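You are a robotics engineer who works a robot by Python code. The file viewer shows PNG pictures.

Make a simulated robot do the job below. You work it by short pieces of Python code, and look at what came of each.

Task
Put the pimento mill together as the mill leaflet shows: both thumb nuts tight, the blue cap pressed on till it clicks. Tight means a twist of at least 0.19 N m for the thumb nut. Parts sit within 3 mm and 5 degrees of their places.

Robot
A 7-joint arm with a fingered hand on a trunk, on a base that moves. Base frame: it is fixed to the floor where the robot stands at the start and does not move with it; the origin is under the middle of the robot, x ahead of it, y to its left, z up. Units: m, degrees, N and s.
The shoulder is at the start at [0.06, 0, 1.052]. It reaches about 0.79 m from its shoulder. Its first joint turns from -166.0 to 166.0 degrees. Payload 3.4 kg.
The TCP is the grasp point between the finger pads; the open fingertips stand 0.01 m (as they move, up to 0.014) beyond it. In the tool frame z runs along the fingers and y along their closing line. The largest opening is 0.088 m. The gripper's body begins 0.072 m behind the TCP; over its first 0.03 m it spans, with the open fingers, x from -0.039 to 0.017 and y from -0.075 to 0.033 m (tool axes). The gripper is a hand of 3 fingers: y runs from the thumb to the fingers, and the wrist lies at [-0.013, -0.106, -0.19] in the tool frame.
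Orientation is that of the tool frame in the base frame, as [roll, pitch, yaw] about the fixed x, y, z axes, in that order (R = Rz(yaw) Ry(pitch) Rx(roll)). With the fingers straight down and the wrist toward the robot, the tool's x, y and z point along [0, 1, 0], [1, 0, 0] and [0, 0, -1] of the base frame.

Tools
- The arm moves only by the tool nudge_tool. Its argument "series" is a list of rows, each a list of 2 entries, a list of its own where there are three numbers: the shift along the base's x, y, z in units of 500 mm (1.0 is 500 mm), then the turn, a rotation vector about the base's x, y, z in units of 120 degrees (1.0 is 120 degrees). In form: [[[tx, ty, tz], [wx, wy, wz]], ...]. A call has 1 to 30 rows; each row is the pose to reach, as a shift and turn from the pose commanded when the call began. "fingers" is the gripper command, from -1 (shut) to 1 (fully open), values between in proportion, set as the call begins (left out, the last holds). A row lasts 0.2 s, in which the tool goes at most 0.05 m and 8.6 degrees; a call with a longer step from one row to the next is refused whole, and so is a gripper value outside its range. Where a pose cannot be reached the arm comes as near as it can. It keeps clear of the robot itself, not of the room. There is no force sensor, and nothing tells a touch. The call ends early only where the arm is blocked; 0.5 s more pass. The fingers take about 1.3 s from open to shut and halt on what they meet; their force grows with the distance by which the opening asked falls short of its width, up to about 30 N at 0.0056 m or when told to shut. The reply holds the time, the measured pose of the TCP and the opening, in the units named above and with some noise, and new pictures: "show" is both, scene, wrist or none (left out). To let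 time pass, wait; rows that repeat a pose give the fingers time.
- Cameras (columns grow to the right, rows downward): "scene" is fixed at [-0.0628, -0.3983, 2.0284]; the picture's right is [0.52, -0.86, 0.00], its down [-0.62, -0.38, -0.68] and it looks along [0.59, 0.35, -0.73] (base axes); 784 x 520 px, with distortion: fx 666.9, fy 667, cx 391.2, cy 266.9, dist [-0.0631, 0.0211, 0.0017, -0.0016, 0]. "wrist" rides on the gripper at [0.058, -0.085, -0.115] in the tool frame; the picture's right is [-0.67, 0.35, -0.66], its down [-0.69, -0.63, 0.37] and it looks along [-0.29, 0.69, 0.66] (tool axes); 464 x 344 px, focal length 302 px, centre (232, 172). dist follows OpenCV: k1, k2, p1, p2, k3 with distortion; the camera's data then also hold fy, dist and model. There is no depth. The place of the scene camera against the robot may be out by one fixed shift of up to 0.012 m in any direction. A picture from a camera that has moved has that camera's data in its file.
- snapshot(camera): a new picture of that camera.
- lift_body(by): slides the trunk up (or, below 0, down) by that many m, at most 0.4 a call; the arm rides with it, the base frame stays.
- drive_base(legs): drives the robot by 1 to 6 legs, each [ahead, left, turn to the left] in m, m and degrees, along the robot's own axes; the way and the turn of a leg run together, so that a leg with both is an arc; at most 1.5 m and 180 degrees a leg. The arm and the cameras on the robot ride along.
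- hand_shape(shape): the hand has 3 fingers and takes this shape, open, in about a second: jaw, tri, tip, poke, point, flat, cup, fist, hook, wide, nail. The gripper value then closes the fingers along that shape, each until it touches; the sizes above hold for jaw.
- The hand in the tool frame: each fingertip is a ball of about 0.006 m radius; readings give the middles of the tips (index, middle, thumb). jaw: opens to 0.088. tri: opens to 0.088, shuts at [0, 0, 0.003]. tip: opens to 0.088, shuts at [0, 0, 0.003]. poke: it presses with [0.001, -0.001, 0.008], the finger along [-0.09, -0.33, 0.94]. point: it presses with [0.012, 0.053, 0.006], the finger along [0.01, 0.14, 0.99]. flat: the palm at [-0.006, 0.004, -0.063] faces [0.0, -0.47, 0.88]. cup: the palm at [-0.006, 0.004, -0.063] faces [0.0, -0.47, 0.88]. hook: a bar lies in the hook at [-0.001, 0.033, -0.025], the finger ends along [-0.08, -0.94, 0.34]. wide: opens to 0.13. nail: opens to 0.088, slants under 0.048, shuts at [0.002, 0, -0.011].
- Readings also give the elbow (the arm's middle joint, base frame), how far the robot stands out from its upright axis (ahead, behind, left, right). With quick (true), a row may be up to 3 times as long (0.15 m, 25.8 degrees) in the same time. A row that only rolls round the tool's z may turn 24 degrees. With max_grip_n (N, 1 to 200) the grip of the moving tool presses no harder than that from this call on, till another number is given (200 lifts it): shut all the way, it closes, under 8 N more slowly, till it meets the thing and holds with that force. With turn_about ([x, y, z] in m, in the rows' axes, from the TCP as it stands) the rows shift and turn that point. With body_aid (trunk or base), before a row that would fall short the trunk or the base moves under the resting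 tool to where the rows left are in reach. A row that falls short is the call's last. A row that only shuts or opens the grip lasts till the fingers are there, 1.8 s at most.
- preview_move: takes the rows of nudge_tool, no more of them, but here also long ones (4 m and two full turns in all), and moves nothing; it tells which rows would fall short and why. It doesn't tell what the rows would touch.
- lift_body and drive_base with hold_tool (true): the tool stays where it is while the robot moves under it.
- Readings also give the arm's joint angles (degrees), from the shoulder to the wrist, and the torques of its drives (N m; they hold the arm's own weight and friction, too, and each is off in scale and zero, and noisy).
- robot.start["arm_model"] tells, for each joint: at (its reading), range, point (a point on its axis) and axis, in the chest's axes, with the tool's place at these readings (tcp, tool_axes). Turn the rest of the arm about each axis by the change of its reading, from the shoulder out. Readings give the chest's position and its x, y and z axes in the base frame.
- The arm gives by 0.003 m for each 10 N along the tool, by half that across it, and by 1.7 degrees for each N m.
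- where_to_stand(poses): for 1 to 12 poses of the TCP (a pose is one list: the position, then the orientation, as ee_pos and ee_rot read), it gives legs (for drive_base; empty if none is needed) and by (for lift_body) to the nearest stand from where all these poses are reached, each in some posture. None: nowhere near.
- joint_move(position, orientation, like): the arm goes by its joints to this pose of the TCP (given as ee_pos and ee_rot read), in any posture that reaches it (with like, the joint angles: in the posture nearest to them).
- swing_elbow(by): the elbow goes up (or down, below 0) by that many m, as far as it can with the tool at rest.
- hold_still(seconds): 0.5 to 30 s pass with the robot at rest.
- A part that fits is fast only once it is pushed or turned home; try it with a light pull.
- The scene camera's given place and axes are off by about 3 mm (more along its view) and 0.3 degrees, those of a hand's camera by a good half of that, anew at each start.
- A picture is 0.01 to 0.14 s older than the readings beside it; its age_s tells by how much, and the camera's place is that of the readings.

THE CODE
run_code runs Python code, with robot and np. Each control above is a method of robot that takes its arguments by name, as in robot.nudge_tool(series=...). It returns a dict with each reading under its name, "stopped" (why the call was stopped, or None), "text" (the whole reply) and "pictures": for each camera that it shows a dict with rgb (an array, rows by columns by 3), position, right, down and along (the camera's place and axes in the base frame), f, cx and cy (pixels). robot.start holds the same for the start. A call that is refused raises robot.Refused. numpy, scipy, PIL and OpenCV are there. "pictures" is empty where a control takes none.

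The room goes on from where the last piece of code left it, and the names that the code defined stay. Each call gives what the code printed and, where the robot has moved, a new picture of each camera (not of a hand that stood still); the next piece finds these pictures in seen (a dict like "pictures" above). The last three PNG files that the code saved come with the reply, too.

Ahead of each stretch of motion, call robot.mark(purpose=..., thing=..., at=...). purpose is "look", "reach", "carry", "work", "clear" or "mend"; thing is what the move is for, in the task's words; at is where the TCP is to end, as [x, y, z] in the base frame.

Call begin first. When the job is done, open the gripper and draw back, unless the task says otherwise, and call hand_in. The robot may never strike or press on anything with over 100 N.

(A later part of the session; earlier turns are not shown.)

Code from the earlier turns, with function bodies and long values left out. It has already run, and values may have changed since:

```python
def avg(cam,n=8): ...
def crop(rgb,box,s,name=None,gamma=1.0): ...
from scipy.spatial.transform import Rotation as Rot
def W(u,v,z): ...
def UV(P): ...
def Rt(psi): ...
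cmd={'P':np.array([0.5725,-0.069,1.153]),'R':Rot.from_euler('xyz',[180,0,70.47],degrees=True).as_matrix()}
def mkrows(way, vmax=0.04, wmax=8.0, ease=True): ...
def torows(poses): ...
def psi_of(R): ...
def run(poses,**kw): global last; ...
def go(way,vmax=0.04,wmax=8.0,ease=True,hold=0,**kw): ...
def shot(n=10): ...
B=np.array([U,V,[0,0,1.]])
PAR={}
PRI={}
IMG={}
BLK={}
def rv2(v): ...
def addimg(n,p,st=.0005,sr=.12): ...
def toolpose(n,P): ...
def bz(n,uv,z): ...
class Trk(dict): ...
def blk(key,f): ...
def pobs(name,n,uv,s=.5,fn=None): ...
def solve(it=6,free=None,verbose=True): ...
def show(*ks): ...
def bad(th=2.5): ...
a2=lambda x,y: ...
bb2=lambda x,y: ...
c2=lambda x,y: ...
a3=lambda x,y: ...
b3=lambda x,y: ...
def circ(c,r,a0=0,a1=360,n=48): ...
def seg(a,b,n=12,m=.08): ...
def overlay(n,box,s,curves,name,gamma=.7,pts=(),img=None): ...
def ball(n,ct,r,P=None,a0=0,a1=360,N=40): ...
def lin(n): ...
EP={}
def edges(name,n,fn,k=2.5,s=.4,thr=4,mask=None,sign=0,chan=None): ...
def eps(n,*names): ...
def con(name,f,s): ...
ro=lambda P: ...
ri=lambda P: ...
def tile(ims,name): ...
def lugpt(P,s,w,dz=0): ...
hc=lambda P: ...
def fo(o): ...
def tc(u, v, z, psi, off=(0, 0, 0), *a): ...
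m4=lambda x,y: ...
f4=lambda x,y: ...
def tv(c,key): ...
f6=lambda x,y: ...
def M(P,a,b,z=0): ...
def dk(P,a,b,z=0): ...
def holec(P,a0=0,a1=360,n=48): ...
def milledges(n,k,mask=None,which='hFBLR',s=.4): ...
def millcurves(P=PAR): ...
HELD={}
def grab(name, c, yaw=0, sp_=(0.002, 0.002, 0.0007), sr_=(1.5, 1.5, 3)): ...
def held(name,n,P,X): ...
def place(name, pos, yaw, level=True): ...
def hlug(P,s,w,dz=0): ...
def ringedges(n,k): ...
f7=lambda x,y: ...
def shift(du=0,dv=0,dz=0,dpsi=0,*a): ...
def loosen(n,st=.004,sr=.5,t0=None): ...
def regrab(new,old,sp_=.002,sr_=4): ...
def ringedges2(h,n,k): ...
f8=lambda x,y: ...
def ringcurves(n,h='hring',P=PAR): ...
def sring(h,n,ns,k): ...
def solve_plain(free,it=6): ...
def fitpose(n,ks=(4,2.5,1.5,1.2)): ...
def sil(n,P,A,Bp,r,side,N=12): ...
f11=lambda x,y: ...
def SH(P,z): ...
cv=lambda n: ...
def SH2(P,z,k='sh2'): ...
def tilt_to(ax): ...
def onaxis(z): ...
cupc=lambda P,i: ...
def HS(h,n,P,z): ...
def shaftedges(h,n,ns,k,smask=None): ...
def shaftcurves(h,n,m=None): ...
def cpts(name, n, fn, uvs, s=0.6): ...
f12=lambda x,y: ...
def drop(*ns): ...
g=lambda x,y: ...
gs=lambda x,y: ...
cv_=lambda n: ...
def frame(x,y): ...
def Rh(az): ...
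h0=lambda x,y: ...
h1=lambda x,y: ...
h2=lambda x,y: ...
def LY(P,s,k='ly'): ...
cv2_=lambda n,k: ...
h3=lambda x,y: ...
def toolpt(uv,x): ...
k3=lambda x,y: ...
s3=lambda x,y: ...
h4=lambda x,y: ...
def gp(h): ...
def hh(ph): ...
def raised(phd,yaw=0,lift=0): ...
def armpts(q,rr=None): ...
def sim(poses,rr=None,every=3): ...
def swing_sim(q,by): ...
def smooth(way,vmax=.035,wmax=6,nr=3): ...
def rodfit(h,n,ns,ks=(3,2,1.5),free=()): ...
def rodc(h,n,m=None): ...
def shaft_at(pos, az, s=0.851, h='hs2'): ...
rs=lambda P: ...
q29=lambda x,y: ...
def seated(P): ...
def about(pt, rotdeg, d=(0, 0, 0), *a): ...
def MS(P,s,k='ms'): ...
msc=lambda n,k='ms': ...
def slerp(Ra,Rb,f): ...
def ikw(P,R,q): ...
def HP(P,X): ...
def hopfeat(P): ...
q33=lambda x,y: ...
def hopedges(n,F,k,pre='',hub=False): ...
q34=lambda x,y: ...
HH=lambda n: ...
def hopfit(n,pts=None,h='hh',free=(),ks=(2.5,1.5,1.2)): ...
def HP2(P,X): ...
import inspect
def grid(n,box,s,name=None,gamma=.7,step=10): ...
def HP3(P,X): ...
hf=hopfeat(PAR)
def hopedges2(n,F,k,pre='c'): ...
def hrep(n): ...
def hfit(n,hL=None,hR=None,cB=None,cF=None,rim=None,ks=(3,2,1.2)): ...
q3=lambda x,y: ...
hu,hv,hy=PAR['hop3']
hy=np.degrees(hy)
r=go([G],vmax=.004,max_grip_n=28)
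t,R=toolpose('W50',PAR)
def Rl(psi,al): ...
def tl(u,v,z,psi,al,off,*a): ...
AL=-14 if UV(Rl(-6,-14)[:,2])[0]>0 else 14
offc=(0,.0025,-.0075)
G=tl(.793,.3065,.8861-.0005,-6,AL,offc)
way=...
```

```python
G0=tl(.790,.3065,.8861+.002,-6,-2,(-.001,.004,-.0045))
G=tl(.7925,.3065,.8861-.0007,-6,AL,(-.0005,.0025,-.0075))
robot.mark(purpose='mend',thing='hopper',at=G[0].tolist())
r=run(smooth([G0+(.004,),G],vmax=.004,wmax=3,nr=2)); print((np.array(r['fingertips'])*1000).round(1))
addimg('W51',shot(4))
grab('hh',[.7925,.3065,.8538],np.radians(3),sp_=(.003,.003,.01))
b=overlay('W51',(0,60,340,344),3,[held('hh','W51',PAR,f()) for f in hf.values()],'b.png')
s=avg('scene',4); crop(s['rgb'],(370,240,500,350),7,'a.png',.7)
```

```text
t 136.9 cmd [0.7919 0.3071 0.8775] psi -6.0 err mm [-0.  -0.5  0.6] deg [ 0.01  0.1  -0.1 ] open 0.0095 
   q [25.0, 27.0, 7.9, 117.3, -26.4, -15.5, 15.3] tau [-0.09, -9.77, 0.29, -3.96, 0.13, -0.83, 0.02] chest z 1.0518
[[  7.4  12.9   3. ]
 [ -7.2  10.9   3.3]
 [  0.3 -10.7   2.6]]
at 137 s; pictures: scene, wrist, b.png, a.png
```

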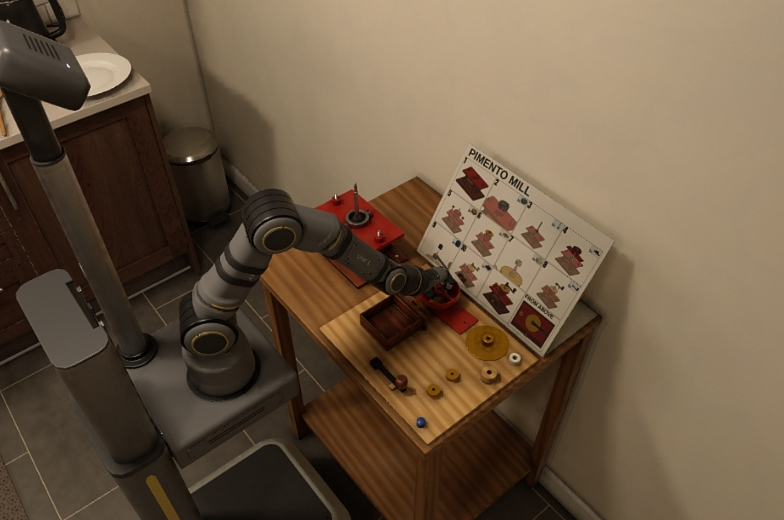

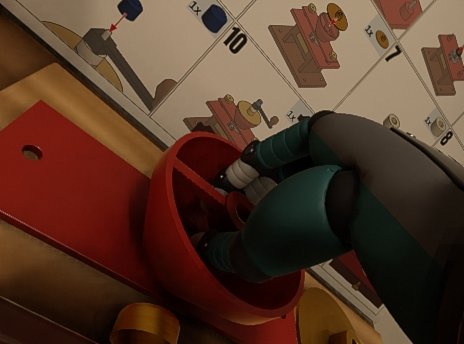

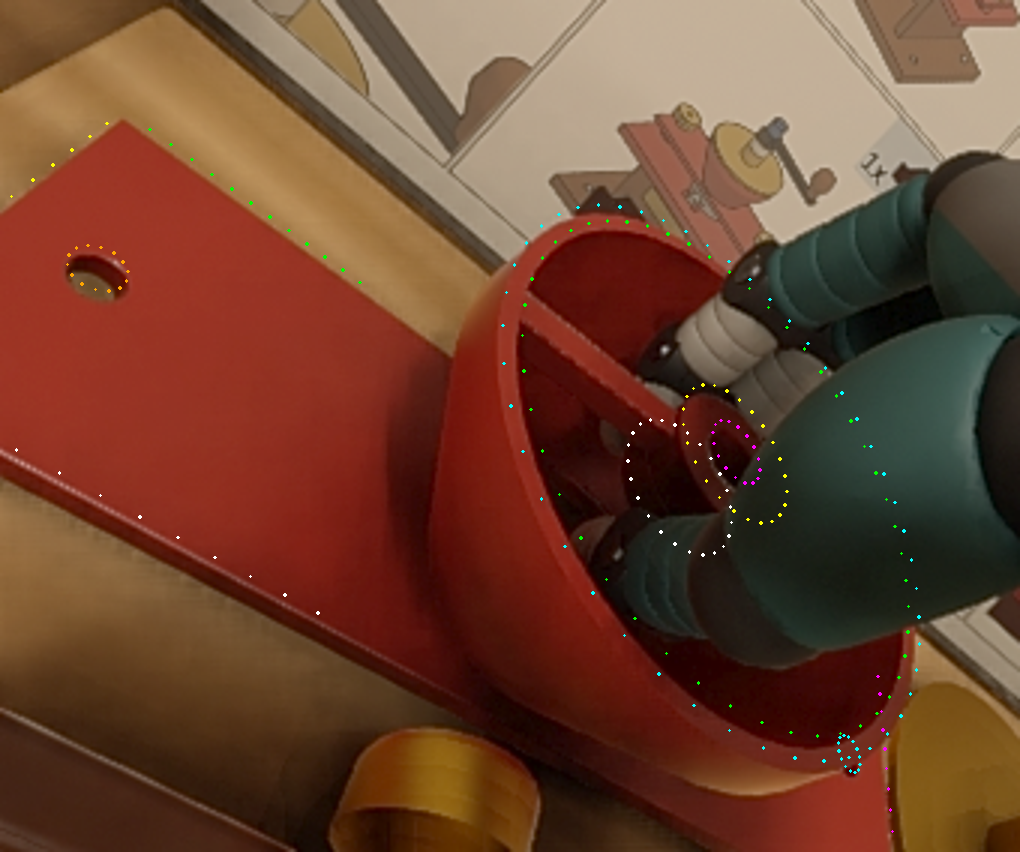

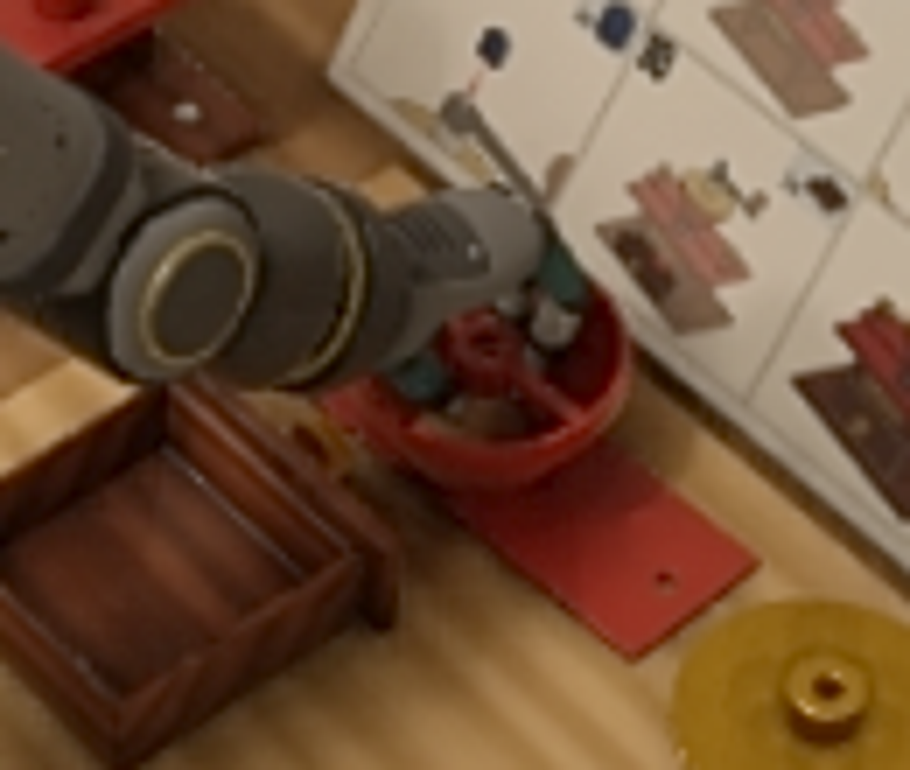

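```python
hfit('W51',q3(97,278),None,q3(123,120),None,[q3(615,230),q3(519,380),q3(590,570),q3(810,745),q3(720,700),q3(900,660)])
def hlow(n):
    t,R=toolpose(n,PAR); print('lower edge centre',((HH(n)(PAR,[0,0,PAR['hd'][3]-.0121])[0]-t)@R*1000).round(2))
hlow('W51')
G=shift(du=-.001,dv=.001,dz=.016)
robot.mark(purpose='carry',thing='hopper',at=G[0].tolist())
r=go([G],vmax=.004); print((np.array(r['fingertips'])*1000).round(1))
addimg('W52',shot(4))
b=overlay('W52',(0,60,340,344),3,[held('hh','W52',PAR,f()) for f in hf.values()],'b.png')
```

```text
rms 0.62
rms 0.37 45
hub top in tool [ -1.3   5.2 -17.9] plate centre [0.7928 0.3059 0.8517] rot [ 0.29 -0.33  3.32] [0.23 0.28 0.26] [0.11 0.51 0.68]
lower edge centre [-1.27  2.37 -6.11]
t 138.5 cmd [0.7909 0.3081 0.8935] psi -6.0 err mm [-0.1  0.3 -0.3] deg [ 0.01  0.1  -0.1 ] open 0.0094 
   q [27.1, 24.4, 10.4, 117.8, -28.6, -13.1, 17.3] tau [0.49, -11.73, 0.93, -5.57, 0.07, -1.08, 0.14] chest z 1.0518
[[  7.4  12.9   3. ]
 [ -7.2  10.9   3.3]
 [ -0.2 -11.4   3.6]]
at 138 s; pictures: scene, wrist, b.png
```

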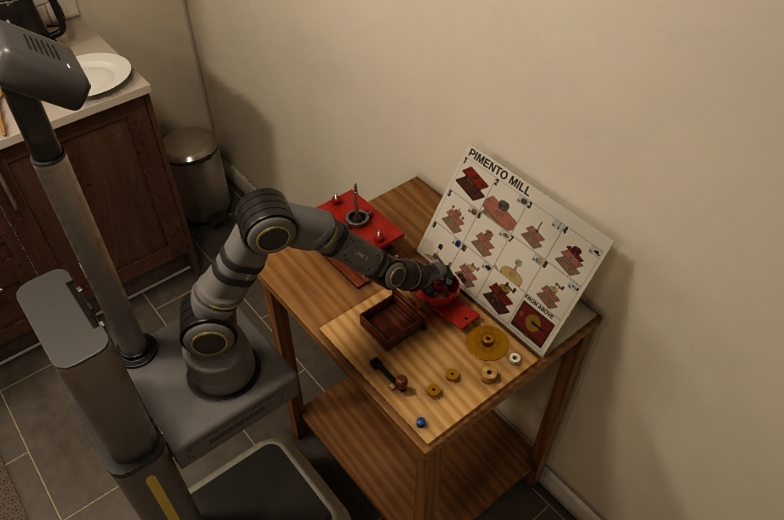

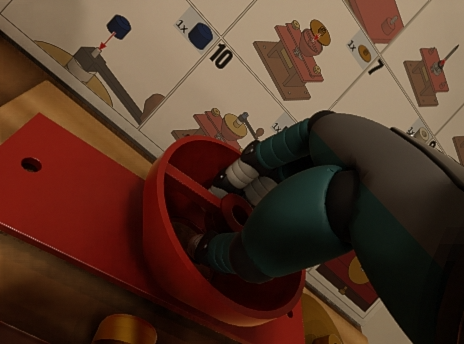

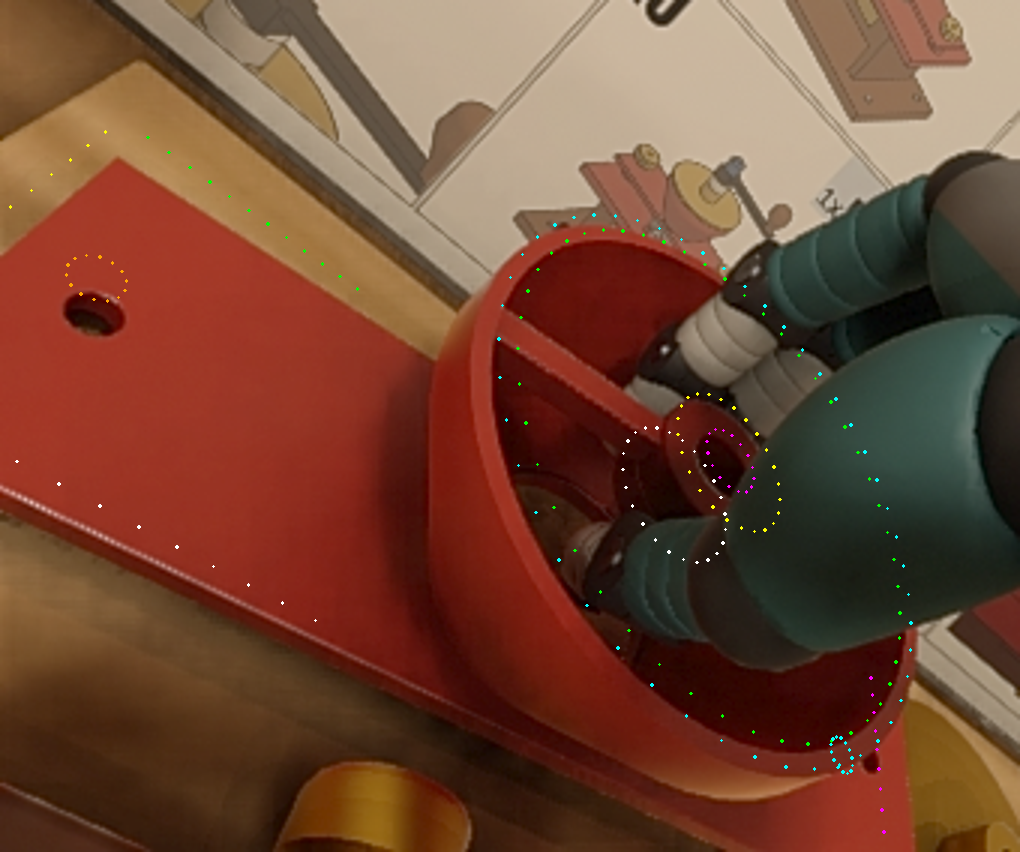

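```python
def hfit(n,hL=None,hR=None,cB=None,cF=None,rim=None,ks=(3,2,1.2),useR=True):
    drop(*[m for m in IMG if any(k[1]==m and ('hh_t' in BLK[k][1]) for k in BLK)]) if False else None
    for k in [k for k in BLK if 'hh_t' in BLK[k][1]]: BLK.pop(k); EP.pop(k,None)
    PRI['hh_t']=(PAR['hh_t'].copy(),np.ones(3)*.02); PRI['hh_r']=(PAR['hh_r'].copy(),np.ones(3)*.3)
    F=HH(n)
    if hL is not None: pobs('phL',n,hL,1,lambda P:F(P,[0,P['stud'][0],0]))
    if hR is not None: pobs('phR',n,hR,1.5,lambda P:F(P,[0,-P['stud'][0],0]))
    if cB is not None: pobs('pc',n,cB,1,lambda P:F(P,[P['hd'][8],P['hd'][9],0]))
    if rim is not None: cpts('hrim0',n,lambda P:F(P,hopfeat(P)['rimi'](n=200)),rim,1)
    if hL is not None: solve_plain(['hh_t','hh_r'])
    for k in ('phL','phR','pc','pf','hrim0'): BLK.pop((k,n),None)
    hf=hopfeat
    for k in ks:
        edges('hrimi',n,lambda P:F(P,hf(P)['rimi'](0,360,72)),k=k,mask=lambda x,y:(x<236 and y<165) or x<185 or y>292 and x<283)
        edges('hhL',n,lambda P:F(P,hf(P)['hL']()),k=k); edges('heB',n,lambda P:F(P,hf(P)['eB']()),k=k); edges('heL',n,lambda P:F(P,hf(P)['eL']()),k=k)
        if useR: edges('heR',n,lambda P:F(P,hf(P)['eR']()),k=k,mask=lambda x,y:y>305)
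        solve(2,free=['hh_t','hh_r'],verbose=k==ks[-1])
    hrep(n); hlow(n)
hfit('W52',q3(94,314),q3(871,761),q3(118,157),None,[q3(610,241),q3(493,380),q3(560,575),q3(800,755),q3(700,715),q3(903,660)])
b=overlay('W52',(0,60,340,344),3,[held('hh','W52',PAR,f()) for f in hf.values()],'b.png')
print(HH('W52')(PAR,[[a,b,-.004] for a in(-.0297,.0297) for b in(-.0986,.0986)]))
```

```text
rms 0.47
rms 0.41 73
hub top in tool [ -0.7   3.5 -17.5] plate centre [0.7911 0.3045 0.8671] rot [-3.78 -1.24  2.92] [0.13 0.08 0.13] [0.04 0.17 0.13]
lower edge centre [-1.47  0.94 -5.75]
[[0.7664 0.2045 0.8691]
 [0.7566 0.401  0.856 ]
 [0.8258 0.2075 0.8702]
 [0.8159 0.4041 0.8571]]
at 138 s; pictures: b.png
```

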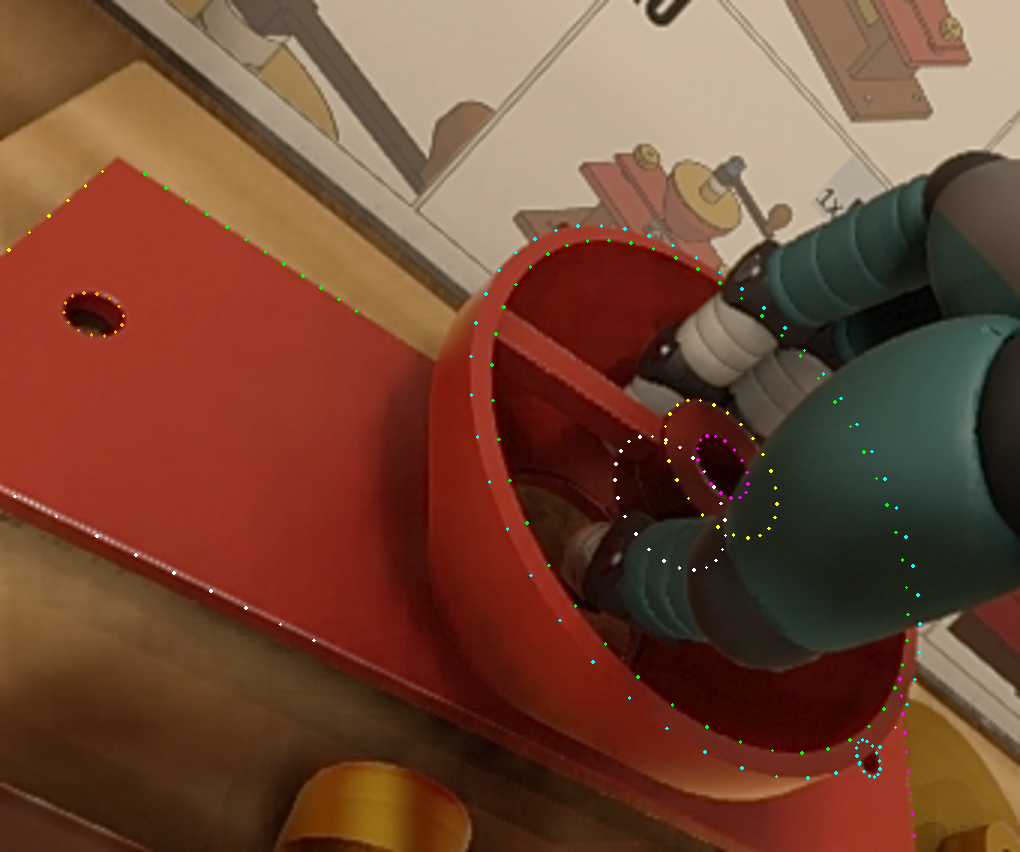

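```python
G=place('hh',[.787,.312,.880],0); print(UV(G[0]),psi_of(G[1]))
r=run(smooth([G],vmax=.002,wmax=.6,nr=2)); print((np.array(r['fingertips'])*1000).round(1))
addimg('W53',shot(4))
b=overlay('W53',(0,60,340,344),3,[held('hh','W53',PAR,f()) for f in hf.values()],'b.png')
```

```text
[0.7876 0.3138 0.9066] -9.75151578707522
t 141.0 cmd [0.7876 0.3138 0.9066] psi -9.8 err mm [ 1.1 -0.1  0.4] deg [-0.02 -0.22 -0.04] open 0.0094 
   q [31.4, 22.2, 15.5, 118.1, -29.9, -9.4, 22.7] tau [0.4, -11.33, 1.36, -5.31, 0.08, -1.1, 0.14] chest z 1.0518
[[  7.4  12.9   3. ]
 [ -7.2  10.9   3.3]
 [ -0.2 -11.4   3.6]]
at 141 s; pictures: scene, wrist, b.png
```

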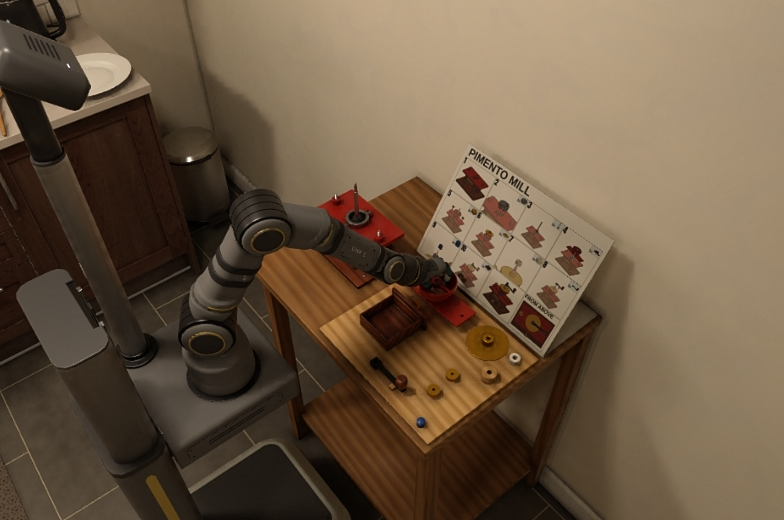

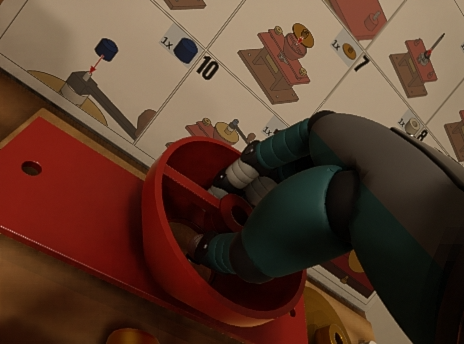

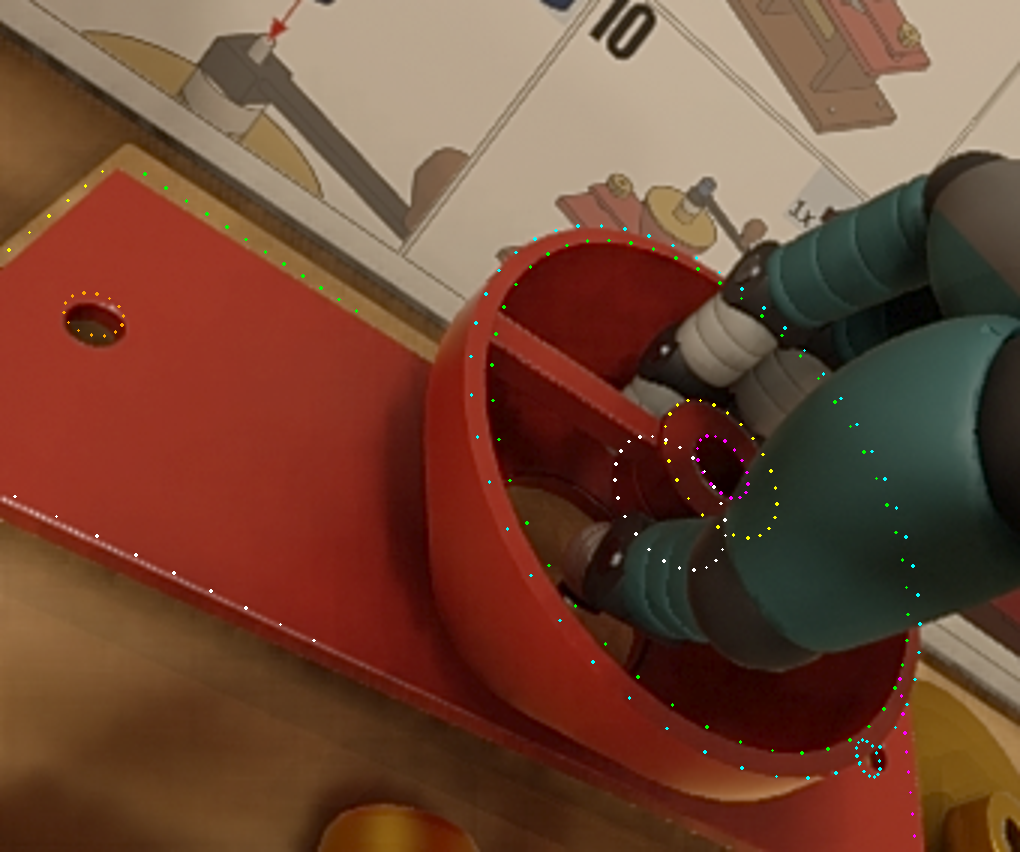

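```python
hfit('W53',q3(95,325),q3(877,760),q3(117,168),None,[q3(606,241),q3(487,380),q3(555,575),q3(800,756),q3(700,717),q3(905,660)])
b=overlay('W53',(0,60,340,344),3,[held('hh','W53',PAR,f()) for f in hf.values()],'b.png')
print({k:np.round(v,4) for k,v in PAR.items() if not k.startswith(('t_','r_'))})
```

```text
rms 0.56
rms 0.42 74
hub top in tool [ -0.5   3.3 -17.5] plate centre [0.7871 0.3113 0.8799] rot [-1.25 -0.29  0.14] [0.13 0.08 0.13] [0.04 0.18 0.13]
lower edge centre [-1.53  0.83 -5.66]
{'mt': array([-0.0017,  0.0015, -0.0013]), 'mr': array([-0.0008,  0.0021, -0.0039]), 'st': array([ 0.0008, -0.005 , -0.0055]), 'sr': array([-0.0065,  0.0035,  0.0042]), 'nutA': array([0.6197, 0.1303, 0.865 ]), 'nutB': array([0.6753, 0.1345, 0.8649]), 'spacer': array([0.8082, 0.0819, 0.8623]), 'lid': array([0.7962, 0.1518, 0.8696]), 'holeR': array([0.7943, 0.2249, 0.8539]), 'holeL': array([0.7943, 0.3947, 0.8539]), 'hub': array([0.7943, 0.3099, 0.8982]), 'pc1': array([0.764 , 0.2114, 0.8536]), 'pc2': array([0.8236, 0.2112, 0.8537]), 'pc3': array([0.8238, 0.4082, 0.8536]), 'shafttop': array([0.7336, 0.0849, 1.0008]), 'fa1': array([0.8705, 0.1544, 0.8605]), 'fa2': array([0.8703, 0.0646, 0.8605]), 'fa3': array([0.9008, 0.0648, 0.9143]), 'fa4': array([0.9012, 0.1538, 0.9142]), 'pc4': array([0.7633, 0.4068, 0.8539]), 'scFR': array([0.709 , 0.48  , 0.8537]), 'scBR': array([0.8099, 0.4802, 0.8537]), 'scFL': array([0.7089, 0.6609, 0.8537]), 'dBR': array([0.8211, 0.4663, 0.9355]), 'dFR': array([0.6976, 0.4656, 0.9352]), 'dBL': array([0.8214, 0.6737, 0.9357]), 'studR': array([0.7598, 0.4851, 0.9656]), 'dr1': array([0.613 , 0.2741, 0.8867]), 'dr2': array([0.7068, 0.275 , 0.8867]), 'dr3': array([0.7152, 0.2655, 0.8921]), 'dr4': array([0.7149, 0.3774, 0.8921]), 'crankhole': array([0.5722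, 0.2598, 0.8633]), 'lf9': array([0.9167, 0.4629, 0.9263]), 'lfBL': array([0.8673, 0.4599, 0.8536]), 'zpl': array([0.8538]), 'zdeck': array([0.9356]), 'ring': array([0.6589, 0.1995, 0.8727]), 'ringr': array([0.0279, 0.0211]), 'tipr': array([0.0054, 0.0063]), 'tipoff': array([ 0.0004, -0.    ,  0.0003, -0.0004, -0.0002, -0.    ,  0.0001,  0.0006, -0.0001]), 'lug': array([-0.0045,  0.0398,  0.0047, -0.0066]), 'ringh': array([0.0124, 0.0193]), 'hole': array([0.7585, 0.568 , 0.0215]), 'mill': array([ 0.7597,  0.57  , -0.0001]), 'md': array([0.0616, 0.1037, 0.0222]), 'stud': array([0.0849, 0.0139, 0.0108, 0.0299, 0.0033]), 'hring_t': array([-0.0018, -0.0012, -0.0028]), 'hring_r': array([ 0.0201,  0.0097, -0.0007]), 'h2_t': array([-0.0018, -0.001 , -0.0029]), 'h2_r': array([ 0.016 ,  0.0138, -0.0039]), 'rbot': array([0.0235, 0.0198]), 'sdr': array([0.]), 'h3_t': array([-0.002 , -0.    , -0.0039]), 'h3_r': array([0.0854, 0.0691, 0.0075]), 'sh': array([ 0.7339,  0.0851,  0.0021, -0.0053]), 'shd': array([0.0049, 1.0024]), 'lidr': array([0.0105, 0.0045, 0.0471, 0.8538]), 'spr': array([0.012 , 0.0052, 0.012 ]), 'sh2': array([ 0.7294,  0.0811, -0.0395, -0.0601]), 'cup': array([0.02 , 0.011, 0.005]), 'cone': array([0.8819, 0.017 , 0.903 , 0.0079]), 'hs_t': array([0.   , 0.003, 0.001]), 'hs_r': array([0., 0., 0.]), 'ly': array([ 0.7274,  0.1832,  0.8641,  0.0105, -0.1248]), 'sbot': array([0.8499]), 'hs2_t': array([ 0.0349, -0.0004,  0.0038]), 'hs2_r': array([-0.    , -0.0233,  0.045 ]), 'ly2': array([ 0.727 ,  0.1835,  0.8609,  0.0552, -0.1254]), 'ly3': array([0.727, 0.178, 0.885, 0.05 , 0.5  ]), 'ly4': array([ 0.7295,  0.1898,  0.8613, -0.0396, -0.1224]), 'rseat': array([ 0.0001, -0.0002,  0.0139]), 'ms': array([0.0003, 0.0002, 0.048 , 0.0032, 0.003 ]), 'hop': array([0.7943, 0.3097,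 0.0006]), 'hd': array([0.0456, 0.0457, 0.0426, 0.0444, 0.0119, 0.0055, 0.0121, 0.0038, 0.0297, 0.0986]), 'hh_t': array([-0.0042, -0.0057,  0.0259]), 'hh_r': array([-0.0383, -0.0807, -0.0212]), 'band': array([0.0102]), 'hop2': array([ 0.7978,  0.3099, -0.0105]), 'hop3': array([ 0.7799,  0.3057, -0.1053])}
at 141 s; pictures: b.png
```

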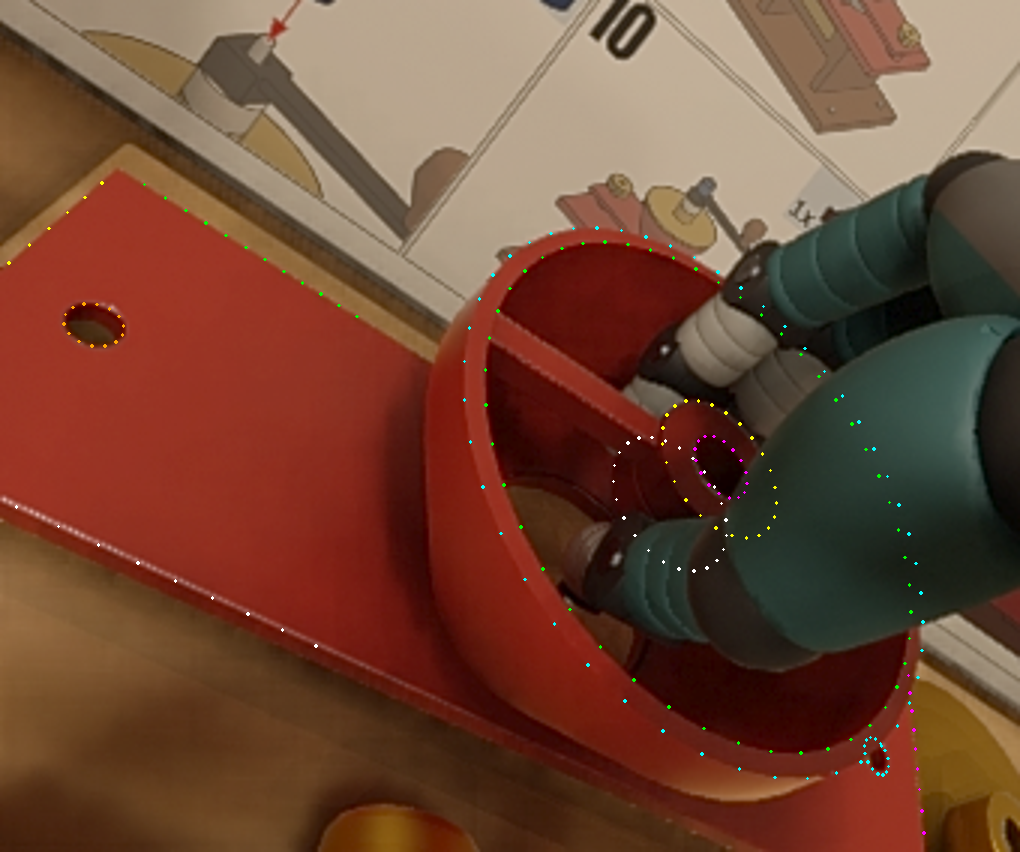

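```python
way=[place('hh',[.781,.333,.96],0),place('hh',[.770,.385,1.036],0),place('hh',[.762,.455,1.069],0),place('hh',[.7597,.570,1.069],0)]
poses=smooth(way,vmax=.017,wmax=3,nr=5); print(len(poses))
for p in poses[::2]:
    t,R=B@p[0],B@p[1]; print((t+R@PAR['hh_t']).round(3),end=' ')
print(robot.preview_move(series=torows(poses))['text'])
robot.mark(purpose='carry',thing='hopper',at=place('hh',[.7597,.570,.968],0)[0].tolist())
r=run(poses); print((np.array(r['fingertips'])*1000).round(1))
addimg('W54',shot(4))
b=overlay('W54',(0,0,464,344),2.4,[held('hh','W54',PAR,f()) for f in hf.values()]+millcurves(),'b.png')
```

```text
27
[0.787 0.312 0.882] [0.786 0.315 0.894] [0.784 0.322 0.92 ] [0.782 0.331 0.952] [0.778 0.347 0.981] [0.774 0.366 1.009] [0.77  0.386 1.035] [0.767 0.415 1.05 ] [0.763 0.445 1.064] [0.762 0.478 1.069] [0.761 0.511 1.069] [0.76  0.543 1.069] [0.76  0.563 1.069] [0.76  0.57  1.069] every row is in reach
fingertips at the last pose, as now bent (base frame): [[0.924, 0.285, 1.096], [0.915, 0.273, 1.094], [0.898, 0.291, 1.091]]
t 147.4 cmd [0.7604 0.5719 1.0957] psi -10.1 err mm [-0.2  0.4  1. ] deg [-0.28  0.04 -0.05] open 0.0095 
   q [102.5, -1.8, 127.1, 105.0, -38.0, 35.6, 60.1] tau [0.49, 4.92, -0.37, -7.19, -0.37, -0.85, 0.08] chest z 1.0519
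[[  7.4  12.9   3. ]
 [ -6.7  12.    3.6]
 [ -0.2 -11.4   3.6]]
at 147 s; pictures: scene, wrist, b.png
```

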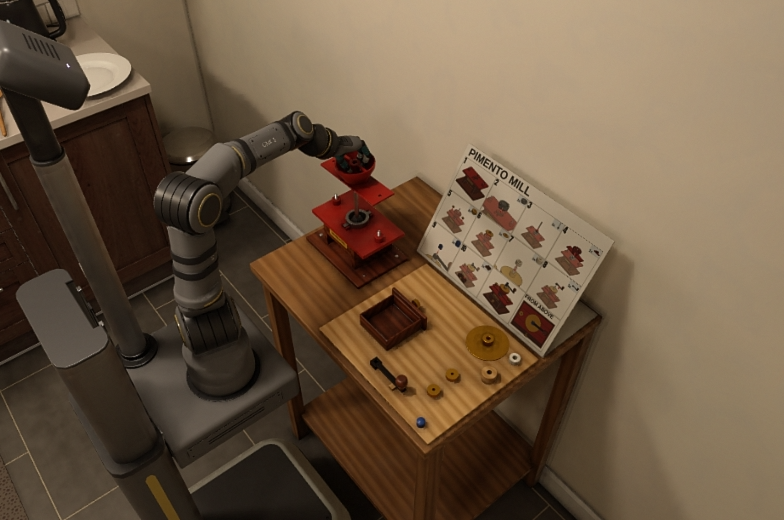

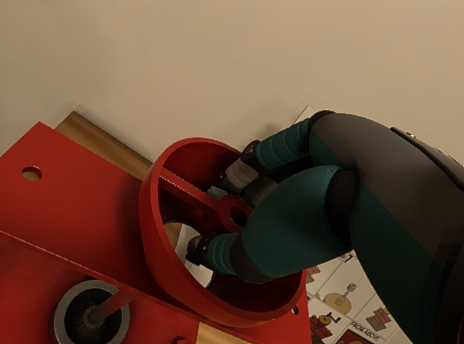

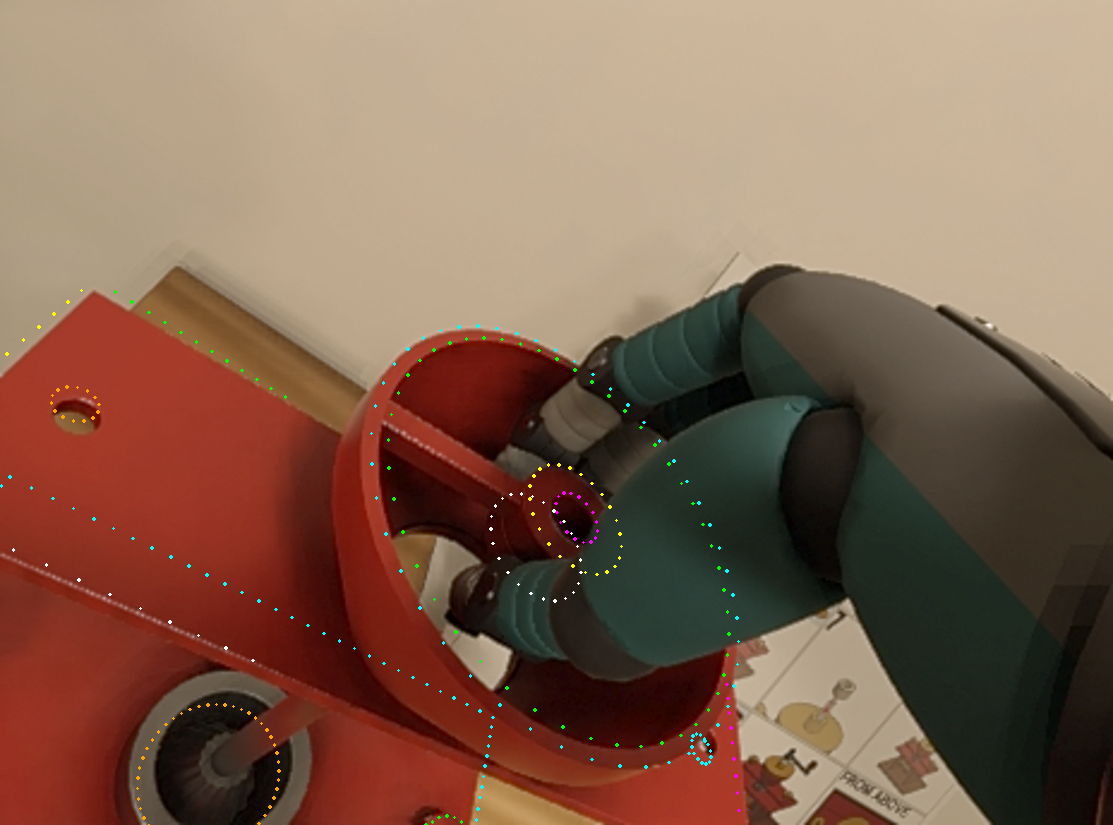

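```python
q24=lambda x,y:(x/2.4,y/2.4)
hfit('W54',q24(77,416),q24(709,745),q24(94,290),None,[q24(480,338),q24(380,450),q24(440,620),q24(630,750),q24(550,720),q24(724,670)])
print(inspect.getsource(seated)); print(rs)
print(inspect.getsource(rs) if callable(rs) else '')
def ringtop(P,i=0,n=48): return circ(M(P,P['rseat'][0],P['rseat'][1],P['rseat'][2]),P['ringr'][i],n=n)
b=overlay('W54',(0,110,320,344),3.4,[held('hh','W54',PAR,f()) for f in hf.values()]+[ringtop(PAR,0),ringtop(PAR,1)]+msc('W54')+millcurves()[1:],'b.png')
s=avg('scene',6); addimg('S54',s)
overlay('S54',(300,125,420,265),7,[held('hh','W54',PAR,f()) for f in hf.values()]+[ringtop(PAR,0)]+msc('S54')+millcurves()[1:],'a.png')
```

```text
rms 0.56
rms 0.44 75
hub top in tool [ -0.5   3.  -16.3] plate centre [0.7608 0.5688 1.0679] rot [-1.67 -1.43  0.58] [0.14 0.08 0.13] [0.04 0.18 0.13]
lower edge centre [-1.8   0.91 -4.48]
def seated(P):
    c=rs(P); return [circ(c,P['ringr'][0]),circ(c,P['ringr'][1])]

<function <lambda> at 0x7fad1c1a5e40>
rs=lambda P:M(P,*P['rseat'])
at 147 s; pictures: b.png, a.png
```

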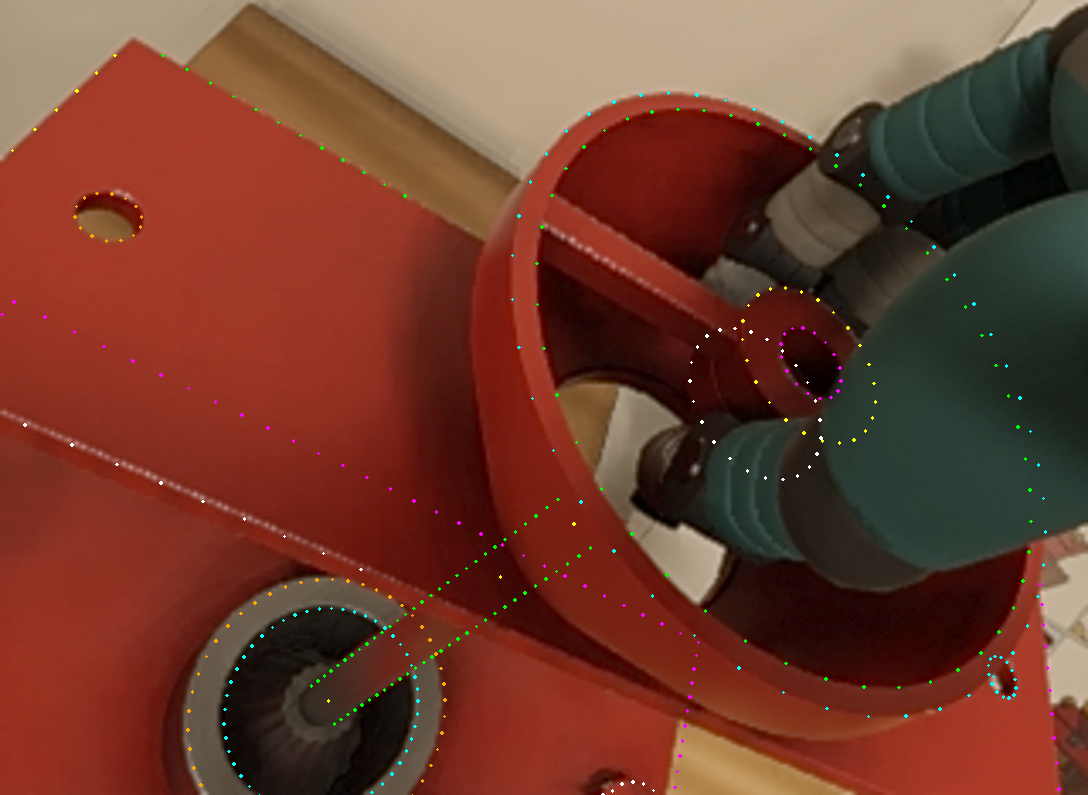

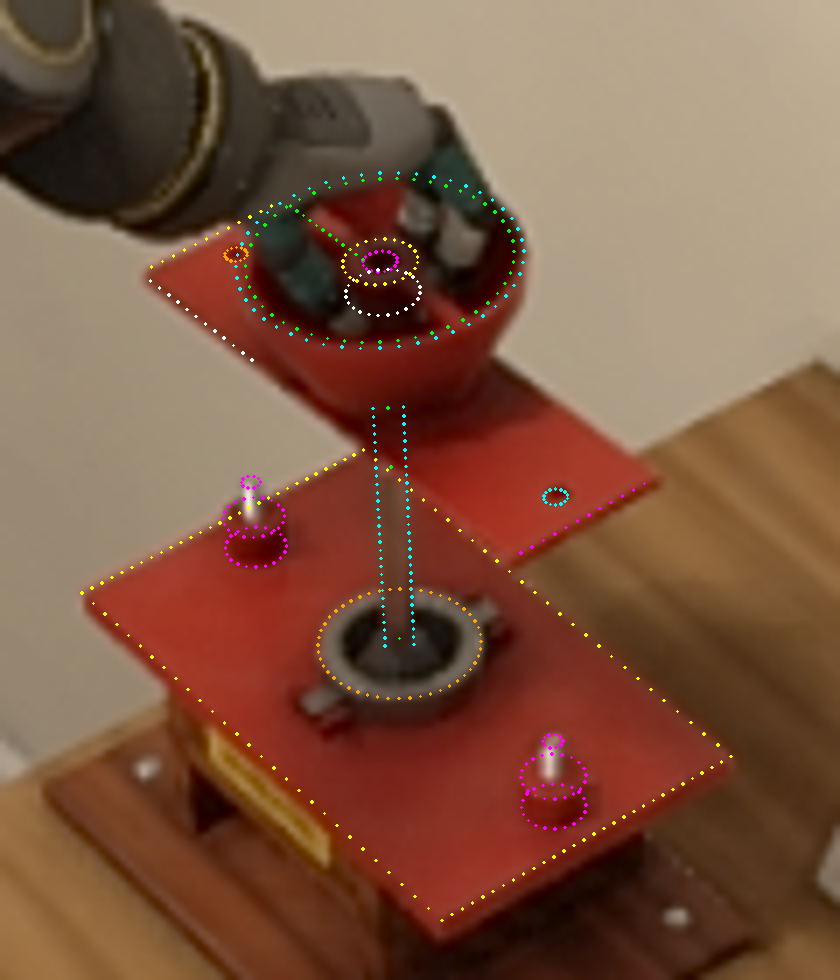

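```python
def ringfit(n,ks=(2.5,1.5),shaft=True,mask=None):
    for k in ks:
        edges('rt0',n,lambda P:ringtop(P,0),k=k,mask=mask); edges('rt1',n,lambda P:ringtop(P,1),k=k,mask=mask)
        solve(2,free=['t_'+n,'r_'+n],verbose=k==ks[-1])
PRI['t_W54']=(np.array([-.0002,.0004,.0005]),np.ones(3)*.0008); PRI['r_W54']=(np.radians([-.15,0,-.05]),np.radians(np.ones(3)*.15))
ringfit('W54',mask=lambda x,y:not(112<x<135 and 283<y<306))
print(PAR['t_W54']*1000,np.degrees(PAR['r_W54'])); hrep('W54')
def hscene(ns,nw,ks=(1.5,1.2)):
    F=HH(nw)
    for k in ks:
        edges('srim',ns,lambda P:F(P,hopfeat(P)['rimo'](-60,60,16)),k=k); edges('shR',ns,lambda P:F(P,hopfeat(P)['hR']()),k=k)
        edges('seB',ns,lambda P:F(P,hopfeat(P)['eB'](-.098,-.045)),k=k); edges('seL',ns,lambda P:F(P,hopfeat(P)['eL']()),k=k,mask=lambda x,y:x<331)
        solve(2,free=['t_'+nw,'r_'+nw,'hh_t','hh_r'],verbose=k==ks[-1])
hscene('S54','W54'); print(PAR['t_W54']*1000,np.degrees(PAR['r_W54'])); hrep('W54'); print(MS(PAR,1.004))
b=overlay('W54',(0,110,320,344),3.4,[held('hh','W54',PAR,f()) for f in hf.values()]+[ringtop(PAR,0),ringtop(PAR,1)]+msc('W54')+millcurves()[1:],'b.png')
drop('S54')
```

```text
rms 0.39 137
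[-0.0018 -0.5474  0.0277] [-0.211  -0.0176 -0.0486]
hub top in tool [ -0.5   3.  -16.3] plate centre [0.7608 0.5682 1.0679] rot [-1.88 -1.45  0.54] [0.14 0.08 0.13] [0.04 0.18 0.13]
rms 0.52 182
[-0.101  -0.0601  0.6027] [-0.3478  0.0277  0.0167]
hub top in tool [ -0.5   3.1 -16.3] plate centre [0.7608 0.5686 1.0685] rot [-2.03 -1.5   0.69] [0.11 0.07 0.1 ] [0.04 0.14 0.12]
[0.7604 0.5706 1.052 ]
at 147 s; pictures: b.png
```

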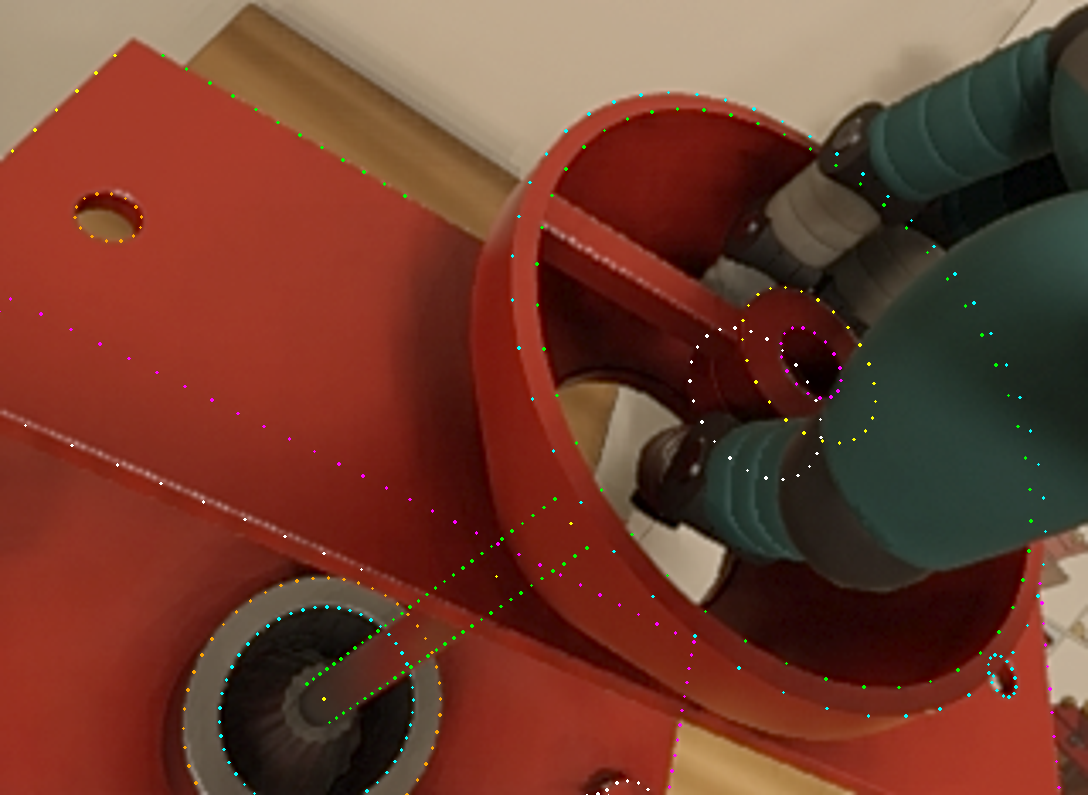

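```python
def hgoal(n,z,rot=None,xy=(.7603,.5705),gain=(1,1,1)):
    # new commanded pose: level the hopper about the hub's lower centre and bring that over xy, plate top at z
    t,R=toolpose(n,PAR); Ro=R@rv2(PAR['hh_r'])@HELD['hh']; rv=np.degrees(Rot.from_matrix(Ro).as_rotvec())
    c=HH(n)(PAR,[0,0,.0323])[0]; ccmd=B@cmd['P']+(B@cmd['R'])@(R.T@(c-t))
    return about(ccmd,-rv*np.array(gain) if rot is None else rot,np.array([xy[0],xy[1],z+.0323])-c)
G1=hgoal('W54',1.045,gain=(1.3,1,1)); G2=hgoal('W54',1.0085,gain=(1.3,1,1))
r=run(smooth([G1+(.010,),G2+(.008,)],vmax=.01,wmax=2,nr=2)); print((np.array(r['fingertips'])*1000).round(1))
addimg('W55',shot(4)); PRI['t_W55']=(np.array([0,0,.0005]),np.ones(3)*.0008); PRI['r_W55']=(np.radians([-.25,0,-.05]),np.radians(np.ones(3)*.15))
hfit('W55')
b=overlay('W55',(0,110,320,344),3.4,[held('hh','W55',PAR,f()) for f in hf.values()]+[ringtop(PAR,0),ringtop(PAR,1)]+msc('W55')+millcurves()[1:],'b.png')
grid('W55',(190,170,270,250),12,'a.png',gamma=.5,step=5)
```

```text
t 149.5 cmd [0.7606 0.5729 1.0359] psi -11.3 err mm [ 1.   0.1 -0.4] deg [0.07 0.06 0.15] open 0.0095 
   q [102.6, -7.9, 123.8, 111.7, -33.6, 24.3, 63.0] tau [0.72, 5.51, -0.92, -6.71, -0.22, -0.84, 0.06] chest z 1.0526
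[[  7.4  12.9   3. ]
 [ -6.7  12.    3.6]
 [ -0.2 -11.4   3.6]]
rms 0.36 77
hub top in tool [ -0.3   3.  -16.1] plate centre [0.7606 0.5702 1.0077] rot [-0.41 -0.25  0.04] [0.14 0.07 0.13] [0.04 0.18 0.13]
lower edge centre [-1.88  1.01 -4.26]
at 150 s; pictures: scene, wrist, b.png, a.png
```

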